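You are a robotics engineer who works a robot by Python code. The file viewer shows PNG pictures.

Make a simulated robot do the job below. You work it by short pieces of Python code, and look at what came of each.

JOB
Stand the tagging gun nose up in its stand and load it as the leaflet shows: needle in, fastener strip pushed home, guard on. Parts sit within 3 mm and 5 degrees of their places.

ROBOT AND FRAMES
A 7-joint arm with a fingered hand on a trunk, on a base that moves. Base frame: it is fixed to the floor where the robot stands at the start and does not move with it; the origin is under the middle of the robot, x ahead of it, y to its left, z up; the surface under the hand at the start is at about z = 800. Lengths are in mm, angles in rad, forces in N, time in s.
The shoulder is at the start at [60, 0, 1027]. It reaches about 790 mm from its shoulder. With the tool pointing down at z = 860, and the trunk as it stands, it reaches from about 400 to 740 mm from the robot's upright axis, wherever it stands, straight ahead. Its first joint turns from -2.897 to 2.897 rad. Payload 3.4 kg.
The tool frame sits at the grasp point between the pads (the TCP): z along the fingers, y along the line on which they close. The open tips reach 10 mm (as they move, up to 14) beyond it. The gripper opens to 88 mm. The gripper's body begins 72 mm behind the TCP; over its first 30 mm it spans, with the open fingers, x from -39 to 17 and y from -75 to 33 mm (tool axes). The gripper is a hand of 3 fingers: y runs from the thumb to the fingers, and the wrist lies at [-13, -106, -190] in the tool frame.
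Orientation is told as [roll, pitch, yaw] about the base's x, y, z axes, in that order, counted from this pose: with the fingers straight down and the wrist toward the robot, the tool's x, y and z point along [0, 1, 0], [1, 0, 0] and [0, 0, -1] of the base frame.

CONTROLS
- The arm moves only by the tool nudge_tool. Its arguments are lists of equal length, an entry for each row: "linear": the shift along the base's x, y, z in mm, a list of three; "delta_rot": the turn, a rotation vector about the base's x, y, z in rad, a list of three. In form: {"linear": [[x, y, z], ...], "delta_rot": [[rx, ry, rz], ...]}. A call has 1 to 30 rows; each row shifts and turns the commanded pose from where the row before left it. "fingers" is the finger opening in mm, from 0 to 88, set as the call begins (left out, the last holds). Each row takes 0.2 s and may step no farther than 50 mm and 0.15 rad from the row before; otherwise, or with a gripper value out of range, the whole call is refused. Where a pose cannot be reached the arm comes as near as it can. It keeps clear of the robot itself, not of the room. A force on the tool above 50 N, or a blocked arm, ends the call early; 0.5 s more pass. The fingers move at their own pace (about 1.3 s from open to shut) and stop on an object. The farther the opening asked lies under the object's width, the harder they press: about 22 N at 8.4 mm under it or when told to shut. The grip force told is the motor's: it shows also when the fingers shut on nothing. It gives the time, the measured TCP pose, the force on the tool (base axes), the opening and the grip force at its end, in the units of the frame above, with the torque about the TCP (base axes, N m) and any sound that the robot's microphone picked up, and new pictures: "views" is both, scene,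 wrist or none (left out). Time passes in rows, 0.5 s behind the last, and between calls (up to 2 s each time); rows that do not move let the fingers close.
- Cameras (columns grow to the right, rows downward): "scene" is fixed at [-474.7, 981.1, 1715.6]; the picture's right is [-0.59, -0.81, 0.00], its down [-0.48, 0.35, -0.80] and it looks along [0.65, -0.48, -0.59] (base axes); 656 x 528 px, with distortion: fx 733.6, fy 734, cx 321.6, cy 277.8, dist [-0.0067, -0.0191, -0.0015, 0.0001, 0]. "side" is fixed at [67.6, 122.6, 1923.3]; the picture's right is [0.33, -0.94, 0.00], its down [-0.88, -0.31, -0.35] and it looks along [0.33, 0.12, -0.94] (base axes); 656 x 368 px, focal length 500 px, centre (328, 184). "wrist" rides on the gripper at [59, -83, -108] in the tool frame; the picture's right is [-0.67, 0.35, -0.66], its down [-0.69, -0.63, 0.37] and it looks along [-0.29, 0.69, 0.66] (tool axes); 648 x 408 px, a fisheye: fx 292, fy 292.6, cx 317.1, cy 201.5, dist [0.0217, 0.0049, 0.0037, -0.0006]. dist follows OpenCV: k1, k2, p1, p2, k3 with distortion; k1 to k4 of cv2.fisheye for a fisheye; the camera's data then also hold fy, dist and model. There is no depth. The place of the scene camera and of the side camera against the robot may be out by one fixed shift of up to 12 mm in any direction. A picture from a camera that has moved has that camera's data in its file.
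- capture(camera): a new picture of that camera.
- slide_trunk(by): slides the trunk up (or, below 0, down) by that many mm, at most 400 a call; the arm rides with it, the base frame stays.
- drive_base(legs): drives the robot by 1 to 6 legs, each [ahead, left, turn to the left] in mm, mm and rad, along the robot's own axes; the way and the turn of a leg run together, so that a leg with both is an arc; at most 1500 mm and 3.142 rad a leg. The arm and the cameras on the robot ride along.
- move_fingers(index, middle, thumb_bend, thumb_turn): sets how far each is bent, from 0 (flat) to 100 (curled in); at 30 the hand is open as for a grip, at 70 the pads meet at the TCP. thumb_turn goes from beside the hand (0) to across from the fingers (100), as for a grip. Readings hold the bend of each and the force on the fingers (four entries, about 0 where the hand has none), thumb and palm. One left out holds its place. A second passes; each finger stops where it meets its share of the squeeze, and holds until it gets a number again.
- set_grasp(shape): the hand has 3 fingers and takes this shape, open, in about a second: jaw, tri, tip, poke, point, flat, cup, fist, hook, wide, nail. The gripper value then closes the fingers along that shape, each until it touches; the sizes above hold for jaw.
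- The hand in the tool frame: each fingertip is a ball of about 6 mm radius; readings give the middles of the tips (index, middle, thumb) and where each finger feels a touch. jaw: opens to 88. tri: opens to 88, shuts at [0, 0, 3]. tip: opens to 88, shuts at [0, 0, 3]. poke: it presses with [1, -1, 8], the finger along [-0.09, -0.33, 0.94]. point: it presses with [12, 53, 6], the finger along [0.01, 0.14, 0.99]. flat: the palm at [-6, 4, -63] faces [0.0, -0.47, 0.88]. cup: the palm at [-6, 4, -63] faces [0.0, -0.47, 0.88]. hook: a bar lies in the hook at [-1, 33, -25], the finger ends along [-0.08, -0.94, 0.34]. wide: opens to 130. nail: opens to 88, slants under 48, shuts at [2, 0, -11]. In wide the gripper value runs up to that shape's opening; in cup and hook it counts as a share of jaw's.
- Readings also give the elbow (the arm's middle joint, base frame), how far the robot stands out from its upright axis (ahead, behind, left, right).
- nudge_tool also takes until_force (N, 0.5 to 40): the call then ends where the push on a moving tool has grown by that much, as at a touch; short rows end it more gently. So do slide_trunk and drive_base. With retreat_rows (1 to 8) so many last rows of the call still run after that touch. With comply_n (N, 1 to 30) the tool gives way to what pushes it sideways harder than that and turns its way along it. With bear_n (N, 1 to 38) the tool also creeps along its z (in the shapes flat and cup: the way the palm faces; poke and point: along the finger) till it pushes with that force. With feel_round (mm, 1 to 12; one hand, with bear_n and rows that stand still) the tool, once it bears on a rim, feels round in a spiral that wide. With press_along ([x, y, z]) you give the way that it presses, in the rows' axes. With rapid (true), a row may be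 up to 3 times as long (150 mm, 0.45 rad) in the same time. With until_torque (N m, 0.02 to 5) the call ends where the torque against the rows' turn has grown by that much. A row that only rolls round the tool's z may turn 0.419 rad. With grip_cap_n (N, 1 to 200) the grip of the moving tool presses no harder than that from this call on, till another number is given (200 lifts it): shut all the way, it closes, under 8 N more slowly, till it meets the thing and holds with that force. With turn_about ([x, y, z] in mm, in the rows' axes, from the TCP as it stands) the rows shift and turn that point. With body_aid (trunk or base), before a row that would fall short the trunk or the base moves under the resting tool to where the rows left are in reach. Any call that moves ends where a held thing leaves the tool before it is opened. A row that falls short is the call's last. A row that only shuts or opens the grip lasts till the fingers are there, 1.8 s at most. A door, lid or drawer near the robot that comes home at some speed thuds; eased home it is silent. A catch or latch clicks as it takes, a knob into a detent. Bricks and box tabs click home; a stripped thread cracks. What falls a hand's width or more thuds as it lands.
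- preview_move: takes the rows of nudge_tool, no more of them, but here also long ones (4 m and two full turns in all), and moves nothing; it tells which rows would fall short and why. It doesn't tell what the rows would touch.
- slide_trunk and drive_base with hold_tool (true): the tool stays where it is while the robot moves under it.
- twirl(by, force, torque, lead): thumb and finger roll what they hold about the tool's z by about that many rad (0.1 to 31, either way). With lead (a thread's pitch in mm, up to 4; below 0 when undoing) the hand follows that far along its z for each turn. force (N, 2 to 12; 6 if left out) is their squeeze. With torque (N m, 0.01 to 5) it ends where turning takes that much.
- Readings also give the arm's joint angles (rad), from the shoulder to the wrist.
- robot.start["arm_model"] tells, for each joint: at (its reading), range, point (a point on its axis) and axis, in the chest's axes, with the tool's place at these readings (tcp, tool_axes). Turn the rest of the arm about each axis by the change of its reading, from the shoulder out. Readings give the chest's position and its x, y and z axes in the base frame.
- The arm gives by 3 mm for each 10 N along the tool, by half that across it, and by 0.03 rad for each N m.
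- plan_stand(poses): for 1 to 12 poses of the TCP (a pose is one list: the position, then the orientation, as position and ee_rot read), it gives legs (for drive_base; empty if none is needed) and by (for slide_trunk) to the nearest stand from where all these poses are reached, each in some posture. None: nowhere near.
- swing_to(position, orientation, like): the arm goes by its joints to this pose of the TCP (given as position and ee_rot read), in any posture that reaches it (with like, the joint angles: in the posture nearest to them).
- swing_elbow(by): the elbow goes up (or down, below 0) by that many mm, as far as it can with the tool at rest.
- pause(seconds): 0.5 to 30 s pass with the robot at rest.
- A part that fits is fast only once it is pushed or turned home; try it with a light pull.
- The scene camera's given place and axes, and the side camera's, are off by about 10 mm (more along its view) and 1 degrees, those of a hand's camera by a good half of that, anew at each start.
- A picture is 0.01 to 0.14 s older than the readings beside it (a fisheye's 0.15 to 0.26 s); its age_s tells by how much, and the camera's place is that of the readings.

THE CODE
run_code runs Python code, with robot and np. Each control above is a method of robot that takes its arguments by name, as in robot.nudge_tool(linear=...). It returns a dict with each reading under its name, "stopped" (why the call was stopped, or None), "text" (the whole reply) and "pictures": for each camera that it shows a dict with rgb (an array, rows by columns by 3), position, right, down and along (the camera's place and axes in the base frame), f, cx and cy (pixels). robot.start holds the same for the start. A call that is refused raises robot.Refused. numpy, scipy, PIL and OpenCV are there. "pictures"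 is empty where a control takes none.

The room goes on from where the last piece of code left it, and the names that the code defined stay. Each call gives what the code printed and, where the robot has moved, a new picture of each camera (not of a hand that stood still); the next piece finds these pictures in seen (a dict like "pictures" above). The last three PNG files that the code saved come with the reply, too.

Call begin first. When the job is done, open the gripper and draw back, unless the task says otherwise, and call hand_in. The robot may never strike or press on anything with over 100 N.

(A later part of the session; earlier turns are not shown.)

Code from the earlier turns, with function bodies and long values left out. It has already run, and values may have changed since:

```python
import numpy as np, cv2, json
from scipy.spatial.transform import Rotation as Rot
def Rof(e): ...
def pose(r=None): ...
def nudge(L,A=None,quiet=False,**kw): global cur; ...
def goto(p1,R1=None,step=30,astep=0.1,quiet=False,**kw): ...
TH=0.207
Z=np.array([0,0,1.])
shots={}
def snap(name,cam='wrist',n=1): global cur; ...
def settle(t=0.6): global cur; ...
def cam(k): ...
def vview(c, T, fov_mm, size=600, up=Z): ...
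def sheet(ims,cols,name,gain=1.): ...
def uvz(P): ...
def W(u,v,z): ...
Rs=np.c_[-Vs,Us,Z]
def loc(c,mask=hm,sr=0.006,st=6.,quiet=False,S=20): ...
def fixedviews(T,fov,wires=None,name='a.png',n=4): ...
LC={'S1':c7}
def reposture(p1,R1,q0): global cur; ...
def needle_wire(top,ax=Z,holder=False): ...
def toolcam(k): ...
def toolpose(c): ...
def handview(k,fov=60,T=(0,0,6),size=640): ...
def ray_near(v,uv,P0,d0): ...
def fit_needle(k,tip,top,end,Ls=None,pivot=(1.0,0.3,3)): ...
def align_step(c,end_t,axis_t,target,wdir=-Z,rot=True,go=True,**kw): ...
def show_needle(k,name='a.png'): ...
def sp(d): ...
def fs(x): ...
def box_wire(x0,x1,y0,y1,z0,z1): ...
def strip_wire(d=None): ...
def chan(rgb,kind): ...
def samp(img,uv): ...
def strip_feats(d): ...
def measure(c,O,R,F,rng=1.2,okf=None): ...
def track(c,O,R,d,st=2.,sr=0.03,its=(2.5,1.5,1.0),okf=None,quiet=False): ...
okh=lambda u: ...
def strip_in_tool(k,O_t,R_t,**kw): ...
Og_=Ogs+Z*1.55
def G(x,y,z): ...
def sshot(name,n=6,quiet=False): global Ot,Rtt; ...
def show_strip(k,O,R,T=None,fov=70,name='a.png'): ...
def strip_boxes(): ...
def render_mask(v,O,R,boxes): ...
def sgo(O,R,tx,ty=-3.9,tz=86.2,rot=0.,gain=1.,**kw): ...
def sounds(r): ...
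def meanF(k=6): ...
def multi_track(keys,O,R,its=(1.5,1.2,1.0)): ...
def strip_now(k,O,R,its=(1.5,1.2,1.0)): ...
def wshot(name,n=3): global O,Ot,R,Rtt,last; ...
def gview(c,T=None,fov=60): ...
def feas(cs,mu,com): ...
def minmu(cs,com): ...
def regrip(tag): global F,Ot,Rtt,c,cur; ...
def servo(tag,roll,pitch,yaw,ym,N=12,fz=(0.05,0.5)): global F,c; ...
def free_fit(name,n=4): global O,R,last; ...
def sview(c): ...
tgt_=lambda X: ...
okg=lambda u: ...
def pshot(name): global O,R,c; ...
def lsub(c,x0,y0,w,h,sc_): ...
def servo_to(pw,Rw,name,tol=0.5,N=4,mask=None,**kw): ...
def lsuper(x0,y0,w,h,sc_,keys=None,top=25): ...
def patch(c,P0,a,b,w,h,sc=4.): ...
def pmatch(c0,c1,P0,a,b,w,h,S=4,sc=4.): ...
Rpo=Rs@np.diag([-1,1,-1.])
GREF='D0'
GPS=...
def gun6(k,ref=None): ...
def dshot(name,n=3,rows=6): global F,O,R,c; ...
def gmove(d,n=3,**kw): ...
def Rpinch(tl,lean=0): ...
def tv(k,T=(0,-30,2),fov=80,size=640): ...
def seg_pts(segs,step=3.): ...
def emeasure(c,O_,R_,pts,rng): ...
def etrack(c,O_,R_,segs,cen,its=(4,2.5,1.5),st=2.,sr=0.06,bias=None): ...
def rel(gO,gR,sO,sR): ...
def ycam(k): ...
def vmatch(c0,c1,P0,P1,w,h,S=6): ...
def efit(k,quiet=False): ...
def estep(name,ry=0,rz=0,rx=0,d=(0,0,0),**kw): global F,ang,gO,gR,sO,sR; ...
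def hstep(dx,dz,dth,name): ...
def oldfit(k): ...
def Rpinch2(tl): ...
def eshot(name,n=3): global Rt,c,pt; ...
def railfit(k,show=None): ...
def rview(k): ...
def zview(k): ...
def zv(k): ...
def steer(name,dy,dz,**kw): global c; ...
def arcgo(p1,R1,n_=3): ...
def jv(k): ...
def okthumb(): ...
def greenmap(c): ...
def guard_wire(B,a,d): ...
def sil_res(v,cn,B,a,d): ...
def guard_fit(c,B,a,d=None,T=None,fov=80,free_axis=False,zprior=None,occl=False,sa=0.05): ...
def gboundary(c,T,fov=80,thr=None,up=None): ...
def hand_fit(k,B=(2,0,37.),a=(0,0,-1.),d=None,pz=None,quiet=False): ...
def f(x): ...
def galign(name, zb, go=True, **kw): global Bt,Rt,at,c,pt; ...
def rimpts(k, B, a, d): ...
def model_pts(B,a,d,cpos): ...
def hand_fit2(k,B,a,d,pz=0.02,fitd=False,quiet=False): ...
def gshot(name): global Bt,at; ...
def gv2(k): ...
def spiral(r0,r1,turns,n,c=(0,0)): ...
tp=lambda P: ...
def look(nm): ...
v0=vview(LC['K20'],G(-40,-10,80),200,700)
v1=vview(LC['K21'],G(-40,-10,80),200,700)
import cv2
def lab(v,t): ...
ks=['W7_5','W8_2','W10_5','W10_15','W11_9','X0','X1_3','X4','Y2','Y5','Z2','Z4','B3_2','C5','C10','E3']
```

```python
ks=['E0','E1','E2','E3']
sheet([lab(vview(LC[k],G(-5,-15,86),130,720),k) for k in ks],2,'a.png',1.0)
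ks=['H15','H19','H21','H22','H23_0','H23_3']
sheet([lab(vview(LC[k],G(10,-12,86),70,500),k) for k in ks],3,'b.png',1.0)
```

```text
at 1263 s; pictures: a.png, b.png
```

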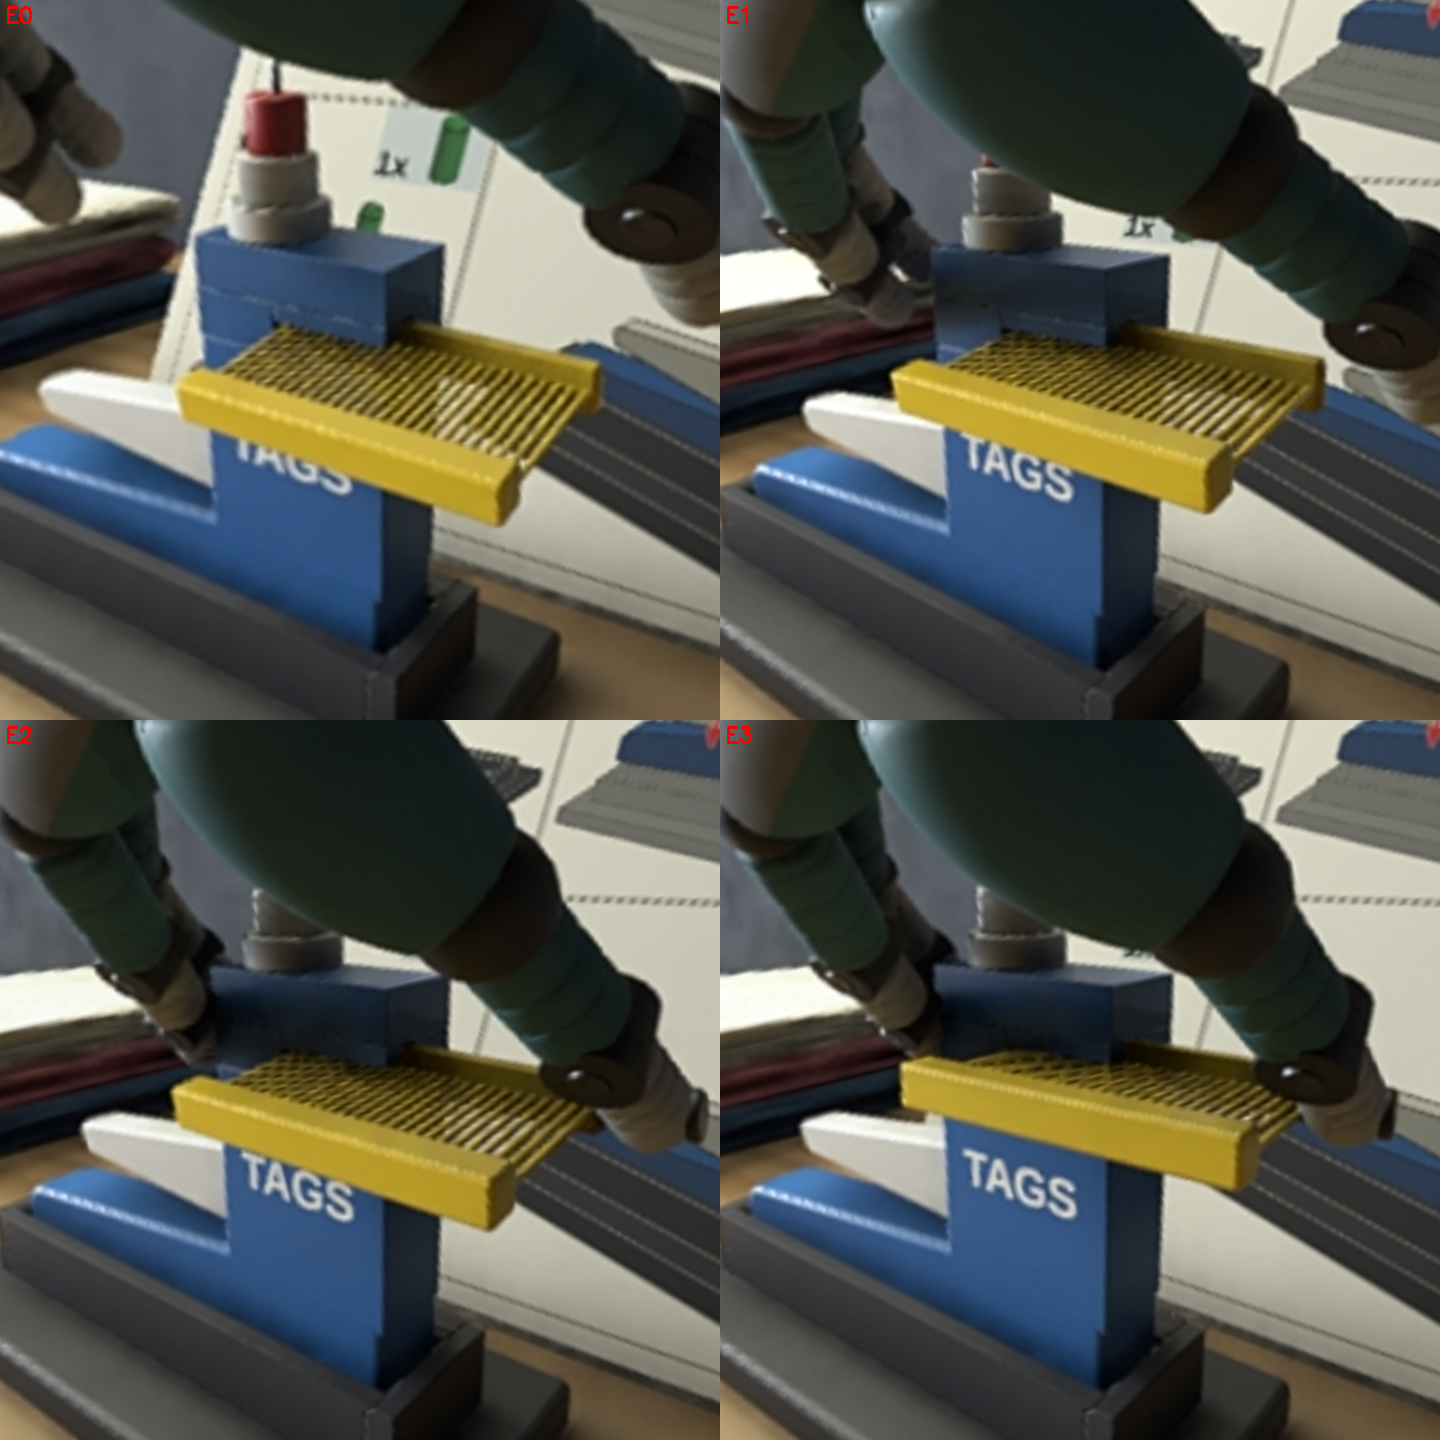

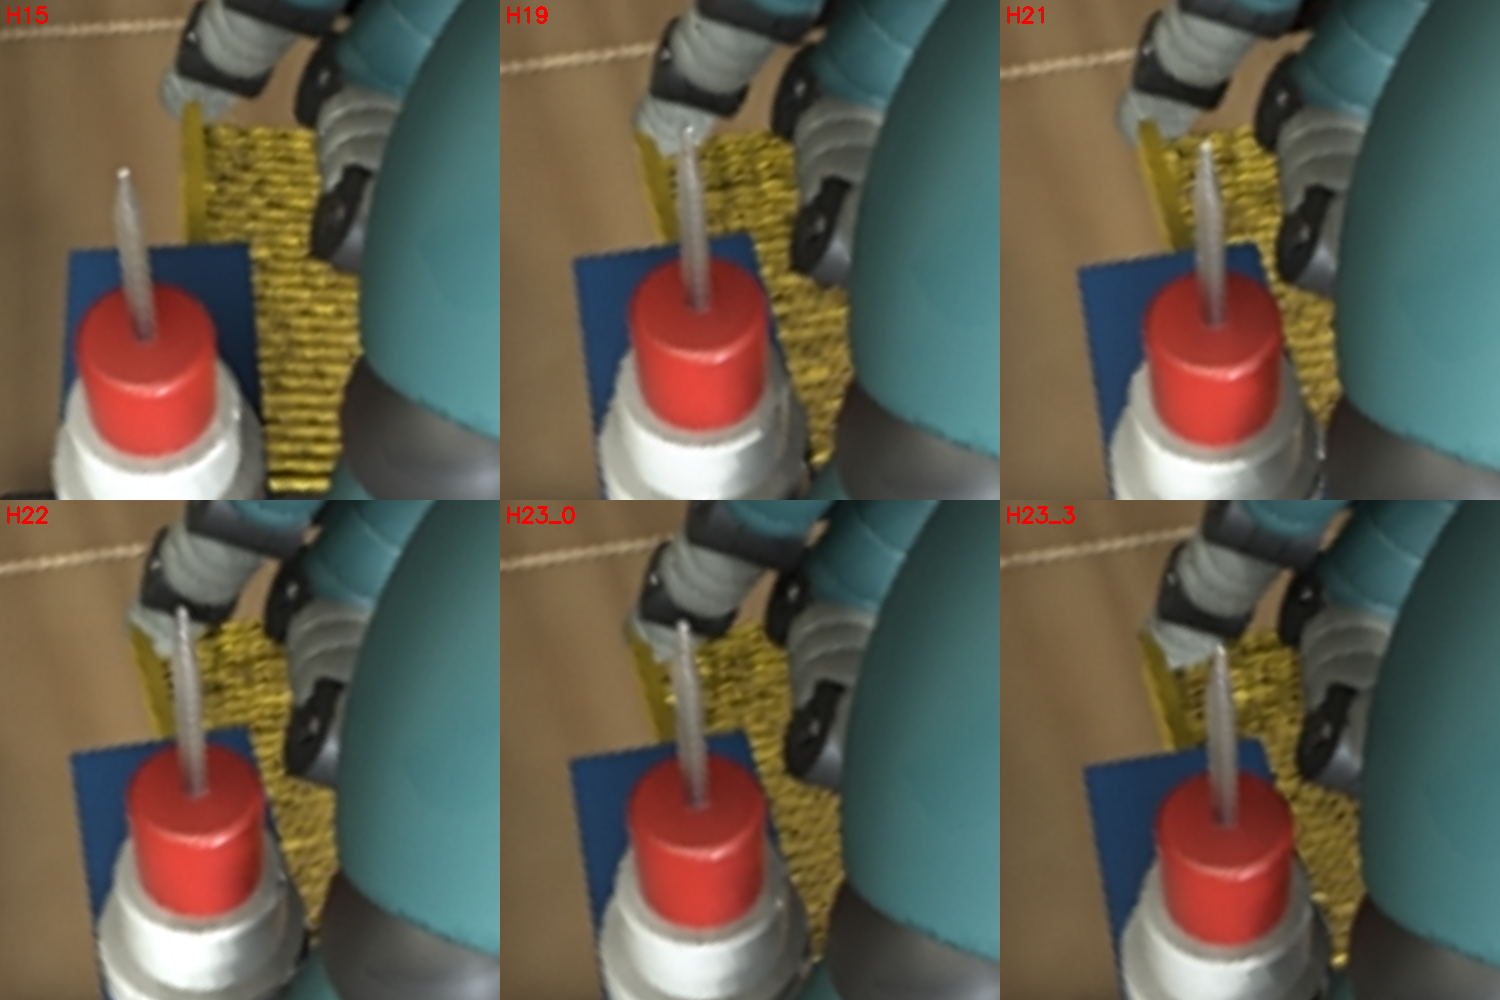

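```python
import types
fs=[(f.__code__.co_filename,n) for n,f in globals().items() if isinstance(f,types.FunctionType) and f.__globals__ is globals()]
print([n for _,n in fs])
print(sorted(set(fn for fn,_ in fs))[:200])
import linecache
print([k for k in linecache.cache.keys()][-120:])
```

```text
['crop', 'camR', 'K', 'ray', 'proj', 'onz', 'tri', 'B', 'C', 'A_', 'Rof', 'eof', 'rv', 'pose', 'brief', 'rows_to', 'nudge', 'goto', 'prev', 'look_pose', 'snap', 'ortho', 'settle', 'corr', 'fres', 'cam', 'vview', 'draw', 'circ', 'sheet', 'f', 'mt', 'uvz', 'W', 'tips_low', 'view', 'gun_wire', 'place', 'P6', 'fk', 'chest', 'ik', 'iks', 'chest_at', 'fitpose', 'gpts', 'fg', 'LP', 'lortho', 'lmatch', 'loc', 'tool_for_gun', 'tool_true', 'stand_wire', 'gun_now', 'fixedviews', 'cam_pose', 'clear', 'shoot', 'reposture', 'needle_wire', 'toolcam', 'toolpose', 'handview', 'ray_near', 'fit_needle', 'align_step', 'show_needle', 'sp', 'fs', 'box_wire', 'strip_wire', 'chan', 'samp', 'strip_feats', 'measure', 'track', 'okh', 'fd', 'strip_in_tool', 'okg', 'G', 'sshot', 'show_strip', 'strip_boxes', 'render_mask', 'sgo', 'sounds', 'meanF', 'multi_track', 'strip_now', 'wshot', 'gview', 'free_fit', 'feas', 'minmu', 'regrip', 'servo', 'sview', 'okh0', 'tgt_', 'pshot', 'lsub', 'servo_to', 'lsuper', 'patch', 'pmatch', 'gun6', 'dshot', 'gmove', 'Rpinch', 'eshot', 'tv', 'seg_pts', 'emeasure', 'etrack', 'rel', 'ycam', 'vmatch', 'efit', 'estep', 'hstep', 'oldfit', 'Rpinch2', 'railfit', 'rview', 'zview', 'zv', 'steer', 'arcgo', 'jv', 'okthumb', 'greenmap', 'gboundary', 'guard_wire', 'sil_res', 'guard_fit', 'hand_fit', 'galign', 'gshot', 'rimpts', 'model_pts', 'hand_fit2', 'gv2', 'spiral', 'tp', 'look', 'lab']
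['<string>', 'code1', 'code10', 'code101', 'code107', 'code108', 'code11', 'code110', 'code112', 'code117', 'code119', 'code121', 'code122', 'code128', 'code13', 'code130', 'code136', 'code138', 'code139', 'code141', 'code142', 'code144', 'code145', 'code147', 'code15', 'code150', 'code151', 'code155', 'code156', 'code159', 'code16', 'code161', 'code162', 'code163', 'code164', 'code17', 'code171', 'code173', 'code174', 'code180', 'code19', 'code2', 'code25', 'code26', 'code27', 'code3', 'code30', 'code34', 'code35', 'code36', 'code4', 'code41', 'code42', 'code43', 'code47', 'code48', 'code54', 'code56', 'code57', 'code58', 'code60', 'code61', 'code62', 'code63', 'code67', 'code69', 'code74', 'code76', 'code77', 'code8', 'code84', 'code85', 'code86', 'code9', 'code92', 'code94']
at 1263 s; pictures: none, as the robot has not moved
```

```python
ks=[k for k in shots if k.startswith('J')]; print(ks)
for k in ks:
    if k in ('J0',): continue
    try: efit(k)
    except Exception as e: print(k,e)
sheet([lab(jv(k),k) for k in ('J2','J7','J9','J11') if k in shots],2,'a.png',1.1)
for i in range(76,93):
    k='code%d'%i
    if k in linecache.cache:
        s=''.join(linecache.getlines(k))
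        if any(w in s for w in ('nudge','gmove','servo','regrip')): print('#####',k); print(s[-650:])
```

```text
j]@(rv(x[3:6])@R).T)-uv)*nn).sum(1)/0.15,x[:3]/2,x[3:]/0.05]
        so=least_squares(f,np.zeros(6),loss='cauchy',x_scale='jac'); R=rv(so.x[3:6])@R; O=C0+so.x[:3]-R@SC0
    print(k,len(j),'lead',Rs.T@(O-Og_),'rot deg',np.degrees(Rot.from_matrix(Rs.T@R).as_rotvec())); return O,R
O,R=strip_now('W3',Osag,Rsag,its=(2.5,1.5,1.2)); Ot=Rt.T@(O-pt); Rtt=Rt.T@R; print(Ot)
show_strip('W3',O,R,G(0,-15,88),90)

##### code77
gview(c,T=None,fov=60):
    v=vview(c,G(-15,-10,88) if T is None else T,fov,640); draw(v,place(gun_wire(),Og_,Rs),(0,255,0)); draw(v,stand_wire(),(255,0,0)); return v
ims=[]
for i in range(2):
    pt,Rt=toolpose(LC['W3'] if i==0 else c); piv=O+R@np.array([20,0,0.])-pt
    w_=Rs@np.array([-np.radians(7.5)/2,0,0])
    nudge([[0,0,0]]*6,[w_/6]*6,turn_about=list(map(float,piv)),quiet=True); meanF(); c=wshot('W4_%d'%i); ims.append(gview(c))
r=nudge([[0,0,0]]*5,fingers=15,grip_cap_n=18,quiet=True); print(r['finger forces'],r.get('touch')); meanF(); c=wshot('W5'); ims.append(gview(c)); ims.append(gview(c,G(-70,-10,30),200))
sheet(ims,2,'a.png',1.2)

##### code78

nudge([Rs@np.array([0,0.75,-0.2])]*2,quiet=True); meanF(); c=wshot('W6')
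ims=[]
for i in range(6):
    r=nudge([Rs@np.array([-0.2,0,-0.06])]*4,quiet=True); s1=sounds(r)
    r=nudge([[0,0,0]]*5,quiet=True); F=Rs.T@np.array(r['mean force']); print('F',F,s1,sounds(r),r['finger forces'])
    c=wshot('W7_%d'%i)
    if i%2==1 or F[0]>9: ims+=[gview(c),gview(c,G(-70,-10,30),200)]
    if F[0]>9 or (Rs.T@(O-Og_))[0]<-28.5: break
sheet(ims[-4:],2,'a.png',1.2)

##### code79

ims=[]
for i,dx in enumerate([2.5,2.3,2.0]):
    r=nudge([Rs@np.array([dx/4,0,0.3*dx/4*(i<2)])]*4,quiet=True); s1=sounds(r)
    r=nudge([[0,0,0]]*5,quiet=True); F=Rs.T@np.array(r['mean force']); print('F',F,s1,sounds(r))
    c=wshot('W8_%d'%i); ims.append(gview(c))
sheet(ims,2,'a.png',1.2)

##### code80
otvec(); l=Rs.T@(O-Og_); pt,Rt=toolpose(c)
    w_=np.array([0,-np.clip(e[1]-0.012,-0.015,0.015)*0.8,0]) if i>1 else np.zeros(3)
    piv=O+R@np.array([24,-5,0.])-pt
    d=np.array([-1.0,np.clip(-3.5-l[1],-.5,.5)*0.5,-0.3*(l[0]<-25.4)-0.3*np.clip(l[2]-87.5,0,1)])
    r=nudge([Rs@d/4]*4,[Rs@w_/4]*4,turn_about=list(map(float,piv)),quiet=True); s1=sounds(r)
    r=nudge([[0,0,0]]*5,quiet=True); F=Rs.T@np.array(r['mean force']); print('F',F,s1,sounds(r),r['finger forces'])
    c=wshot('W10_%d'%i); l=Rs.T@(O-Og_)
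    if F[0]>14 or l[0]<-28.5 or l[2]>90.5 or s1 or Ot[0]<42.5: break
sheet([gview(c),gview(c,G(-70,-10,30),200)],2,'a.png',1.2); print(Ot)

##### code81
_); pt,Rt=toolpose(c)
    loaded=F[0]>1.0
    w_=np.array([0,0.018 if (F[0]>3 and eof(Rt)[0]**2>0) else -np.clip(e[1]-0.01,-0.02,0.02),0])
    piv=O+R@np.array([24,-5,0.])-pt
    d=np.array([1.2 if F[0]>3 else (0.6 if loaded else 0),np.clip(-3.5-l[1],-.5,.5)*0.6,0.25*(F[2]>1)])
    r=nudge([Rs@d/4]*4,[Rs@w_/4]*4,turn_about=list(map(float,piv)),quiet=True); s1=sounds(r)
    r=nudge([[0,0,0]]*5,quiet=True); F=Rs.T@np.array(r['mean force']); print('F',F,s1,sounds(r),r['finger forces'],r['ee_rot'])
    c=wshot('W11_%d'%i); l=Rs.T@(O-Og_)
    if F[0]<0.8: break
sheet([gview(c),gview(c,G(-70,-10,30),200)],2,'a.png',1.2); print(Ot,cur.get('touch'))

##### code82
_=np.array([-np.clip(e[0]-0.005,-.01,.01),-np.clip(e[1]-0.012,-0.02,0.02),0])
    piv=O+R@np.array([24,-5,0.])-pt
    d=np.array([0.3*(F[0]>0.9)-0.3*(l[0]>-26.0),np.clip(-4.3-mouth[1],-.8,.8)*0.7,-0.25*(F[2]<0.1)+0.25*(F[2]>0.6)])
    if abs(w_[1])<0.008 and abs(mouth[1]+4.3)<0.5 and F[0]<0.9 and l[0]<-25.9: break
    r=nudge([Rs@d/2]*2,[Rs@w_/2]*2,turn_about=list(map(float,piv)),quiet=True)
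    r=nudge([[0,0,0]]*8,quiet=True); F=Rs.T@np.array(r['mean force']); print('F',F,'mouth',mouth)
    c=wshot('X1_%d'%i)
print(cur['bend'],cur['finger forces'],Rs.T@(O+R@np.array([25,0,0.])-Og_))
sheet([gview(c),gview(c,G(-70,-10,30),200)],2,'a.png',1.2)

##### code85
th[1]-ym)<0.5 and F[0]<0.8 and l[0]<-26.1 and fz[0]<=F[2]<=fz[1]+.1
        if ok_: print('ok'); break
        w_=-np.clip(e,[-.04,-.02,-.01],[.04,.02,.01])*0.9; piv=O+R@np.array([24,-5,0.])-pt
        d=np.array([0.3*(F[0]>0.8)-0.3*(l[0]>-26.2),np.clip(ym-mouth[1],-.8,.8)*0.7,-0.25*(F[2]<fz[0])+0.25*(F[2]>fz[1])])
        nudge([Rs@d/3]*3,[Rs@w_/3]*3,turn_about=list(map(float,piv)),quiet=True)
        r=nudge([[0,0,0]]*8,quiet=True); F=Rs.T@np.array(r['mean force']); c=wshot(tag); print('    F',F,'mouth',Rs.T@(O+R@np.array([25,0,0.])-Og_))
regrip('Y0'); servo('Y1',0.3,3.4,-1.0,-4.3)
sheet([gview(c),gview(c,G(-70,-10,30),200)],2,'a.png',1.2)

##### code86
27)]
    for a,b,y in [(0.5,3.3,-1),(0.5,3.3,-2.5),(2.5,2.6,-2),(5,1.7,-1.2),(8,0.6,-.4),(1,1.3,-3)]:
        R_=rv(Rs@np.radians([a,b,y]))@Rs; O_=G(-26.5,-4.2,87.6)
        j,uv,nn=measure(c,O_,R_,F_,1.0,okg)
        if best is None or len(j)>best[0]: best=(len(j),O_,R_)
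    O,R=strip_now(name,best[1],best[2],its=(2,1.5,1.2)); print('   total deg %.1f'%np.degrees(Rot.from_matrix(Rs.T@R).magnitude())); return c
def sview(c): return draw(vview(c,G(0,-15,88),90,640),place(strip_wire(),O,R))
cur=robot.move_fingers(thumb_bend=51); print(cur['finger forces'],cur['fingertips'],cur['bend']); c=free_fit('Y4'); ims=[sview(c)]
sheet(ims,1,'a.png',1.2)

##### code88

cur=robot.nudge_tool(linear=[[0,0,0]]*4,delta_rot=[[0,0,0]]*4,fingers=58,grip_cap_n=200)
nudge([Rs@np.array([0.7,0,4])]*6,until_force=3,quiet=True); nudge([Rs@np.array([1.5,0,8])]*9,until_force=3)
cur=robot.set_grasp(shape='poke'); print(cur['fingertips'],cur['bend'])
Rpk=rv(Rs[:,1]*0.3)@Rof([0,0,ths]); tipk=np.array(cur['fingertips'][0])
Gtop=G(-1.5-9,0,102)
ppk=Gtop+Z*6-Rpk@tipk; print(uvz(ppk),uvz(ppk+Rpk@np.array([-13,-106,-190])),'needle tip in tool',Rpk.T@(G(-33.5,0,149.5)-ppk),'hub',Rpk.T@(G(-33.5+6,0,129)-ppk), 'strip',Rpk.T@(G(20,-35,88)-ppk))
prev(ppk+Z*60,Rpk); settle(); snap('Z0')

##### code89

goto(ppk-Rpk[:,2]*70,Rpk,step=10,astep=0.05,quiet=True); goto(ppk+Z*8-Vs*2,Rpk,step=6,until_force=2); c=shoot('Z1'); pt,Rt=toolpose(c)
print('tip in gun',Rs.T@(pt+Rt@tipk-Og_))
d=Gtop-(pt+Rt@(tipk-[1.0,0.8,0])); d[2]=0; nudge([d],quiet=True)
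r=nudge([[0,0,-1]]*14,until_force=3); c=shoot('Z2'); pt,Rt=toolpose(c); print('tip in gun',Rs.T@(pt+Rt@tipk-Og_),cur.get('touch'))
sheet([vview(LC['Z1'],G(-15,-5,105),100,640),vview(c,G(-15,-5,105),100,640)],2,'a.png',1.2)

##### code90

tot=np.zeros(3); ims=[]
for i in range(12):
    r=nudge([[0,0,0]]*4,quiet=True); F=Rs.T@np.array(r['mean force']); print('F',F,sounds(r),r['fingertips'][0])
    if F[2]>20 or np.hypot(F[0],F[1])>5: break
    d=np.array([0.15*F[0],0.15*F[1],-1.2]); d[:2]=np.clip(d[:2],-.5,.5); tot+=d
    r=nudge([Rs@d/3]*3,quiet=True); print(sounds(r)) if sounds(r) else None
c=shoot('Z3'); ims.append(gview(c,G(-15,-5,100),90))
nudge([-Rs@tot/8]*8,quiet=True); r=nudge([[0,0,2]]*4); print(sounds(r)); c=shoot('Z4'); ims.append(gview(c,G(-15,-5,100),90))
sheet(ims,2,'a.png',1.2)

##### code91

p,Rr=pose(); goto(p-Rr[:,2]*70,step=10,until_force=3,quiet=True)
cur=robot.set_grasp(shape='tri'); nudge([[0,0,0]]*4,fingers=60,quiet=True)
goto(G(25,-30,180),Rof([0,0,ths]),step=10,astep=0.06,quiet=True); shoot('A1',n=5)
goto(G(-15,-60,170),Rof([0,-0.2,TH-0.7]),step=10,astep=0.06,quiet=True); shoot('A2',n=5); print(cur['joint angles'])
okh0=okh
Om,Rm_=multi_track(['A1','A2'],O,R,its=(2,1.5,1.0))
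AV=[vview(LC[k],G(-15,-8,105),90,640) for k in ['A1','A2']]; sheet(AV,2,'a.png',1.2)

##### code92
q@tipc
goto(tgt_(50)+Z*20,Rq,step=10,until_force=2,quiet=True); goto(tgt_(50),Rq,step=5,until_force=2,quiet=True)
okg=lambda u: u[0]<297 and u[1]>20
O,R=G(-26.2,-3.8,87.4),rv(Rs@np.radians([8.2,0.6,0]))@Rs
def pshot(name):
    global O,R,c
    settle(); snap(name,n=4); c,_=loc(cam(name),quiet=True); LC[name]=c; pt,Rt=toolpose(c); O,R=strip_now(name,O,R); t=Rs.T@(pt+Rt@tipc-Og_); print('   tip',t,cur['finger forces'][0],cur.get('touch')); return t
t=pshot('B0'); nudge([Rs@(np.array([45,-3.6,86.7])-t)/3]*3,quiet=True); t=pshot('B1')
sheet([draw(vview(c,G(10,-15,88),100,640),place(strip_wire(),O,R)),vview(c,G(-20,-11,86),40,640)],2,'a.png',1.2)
at 1263 s; pictures: a.png
```

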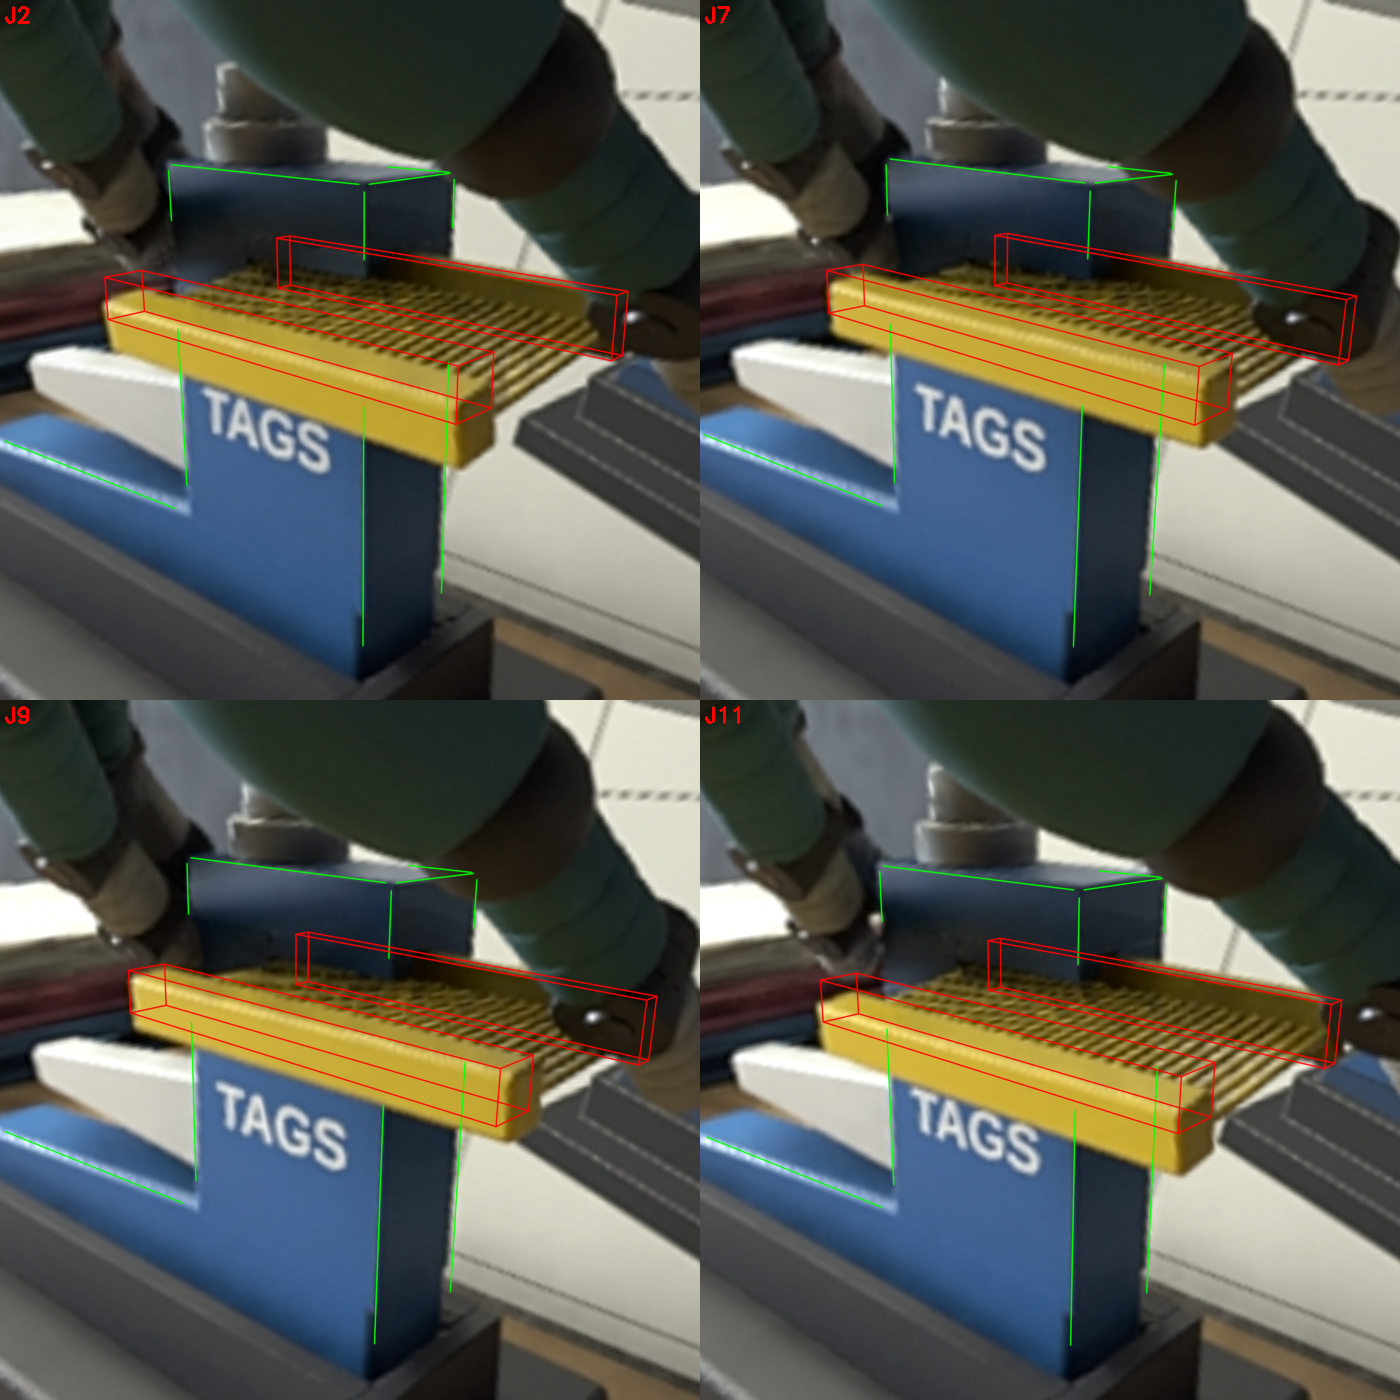

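```python
r=goto(G(70,-15,215),Rpo,step=15,quiet=True,until_force=4); assert not r['stopped']
cur=robot.set_grasp(shape='jaw'); r=nudge([[0,0,0]]*4,fingers=88,grip_cap_n=200,quiet=True)
r=goto(G(20,-70,230),Rpo,step=20,quiet=True); settle(1.0)
snap('Z_end1',n=4); LC['Z_end1'],_=loc(cam('Z_end1'),quiet=True)
v=vview(LC['Z_end1'],G(-45,-5,80),230,800)
r=goto(W(400,40,1060),Rof([0,0,TH]),step=25,quiet=True); print(r['stopped'],r['gripper_width'],r['ft_force'],uvz(pose()[0]),sounds(r))
settle(3.0); print(sounds(cur))
sheet([v],1,'a.png',1.2)
_=fixedviews(G(-50,0,70),300,name='b.png')
```

```text
None 80.6 [-0.5, 0.1, 1.1] [ 403.54   43.9  1060.3 ] []
[]
at 1280 s; pictures: scene, wrist, side, a.png, b.png
```

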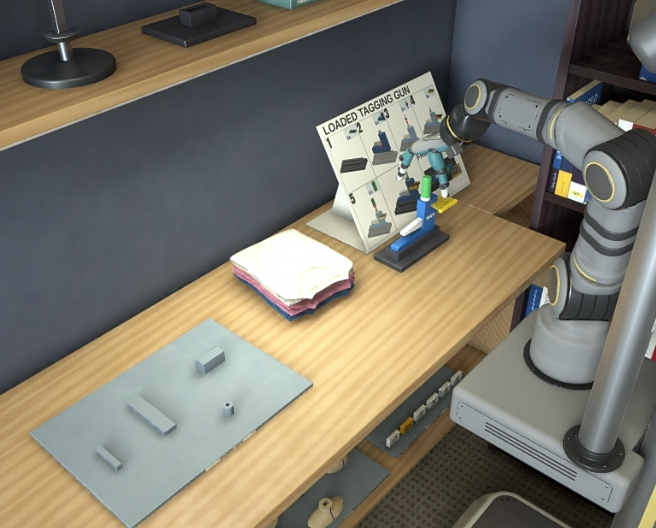

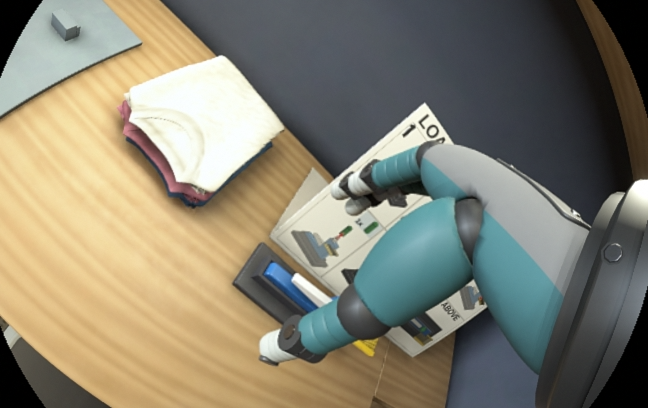

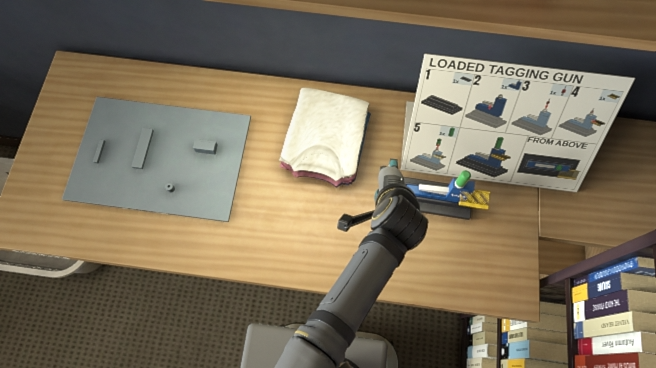

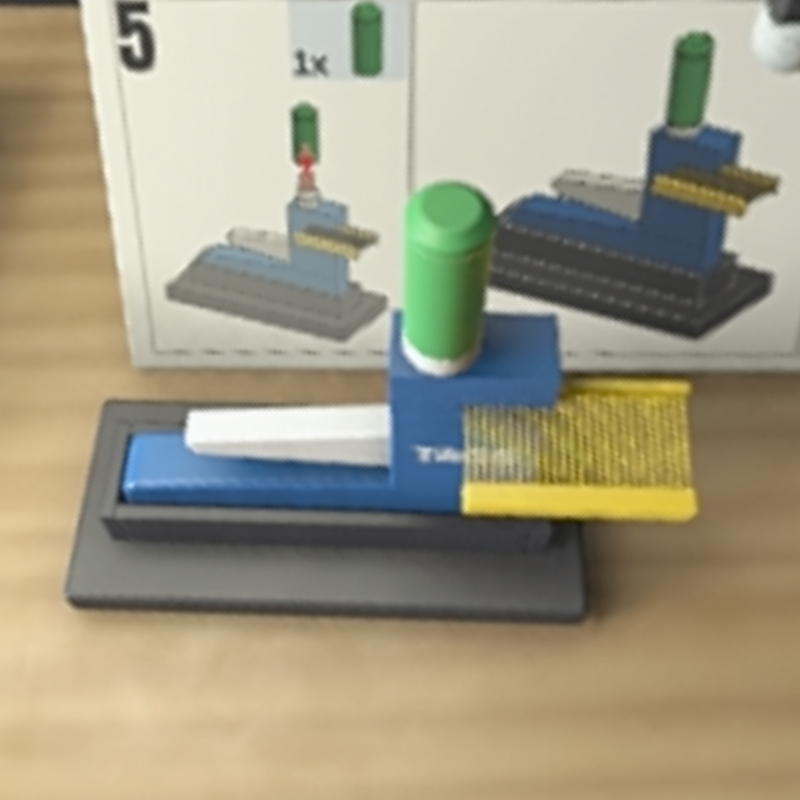

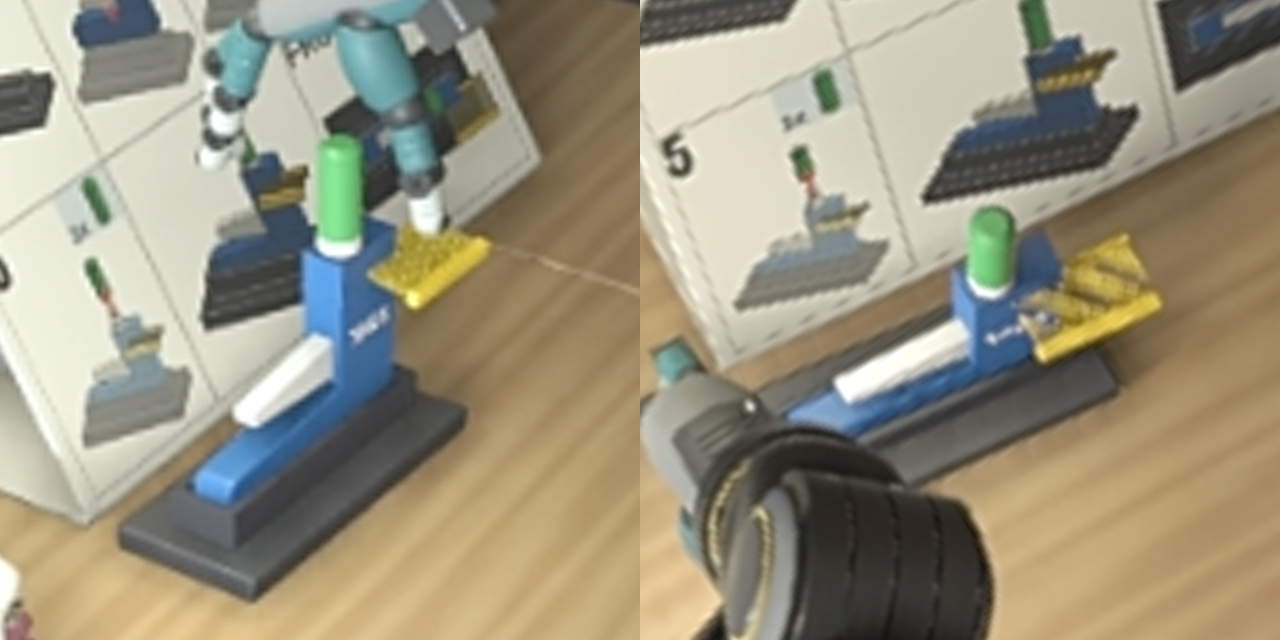

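Request:
hand_in()

```text
Handed in.
```

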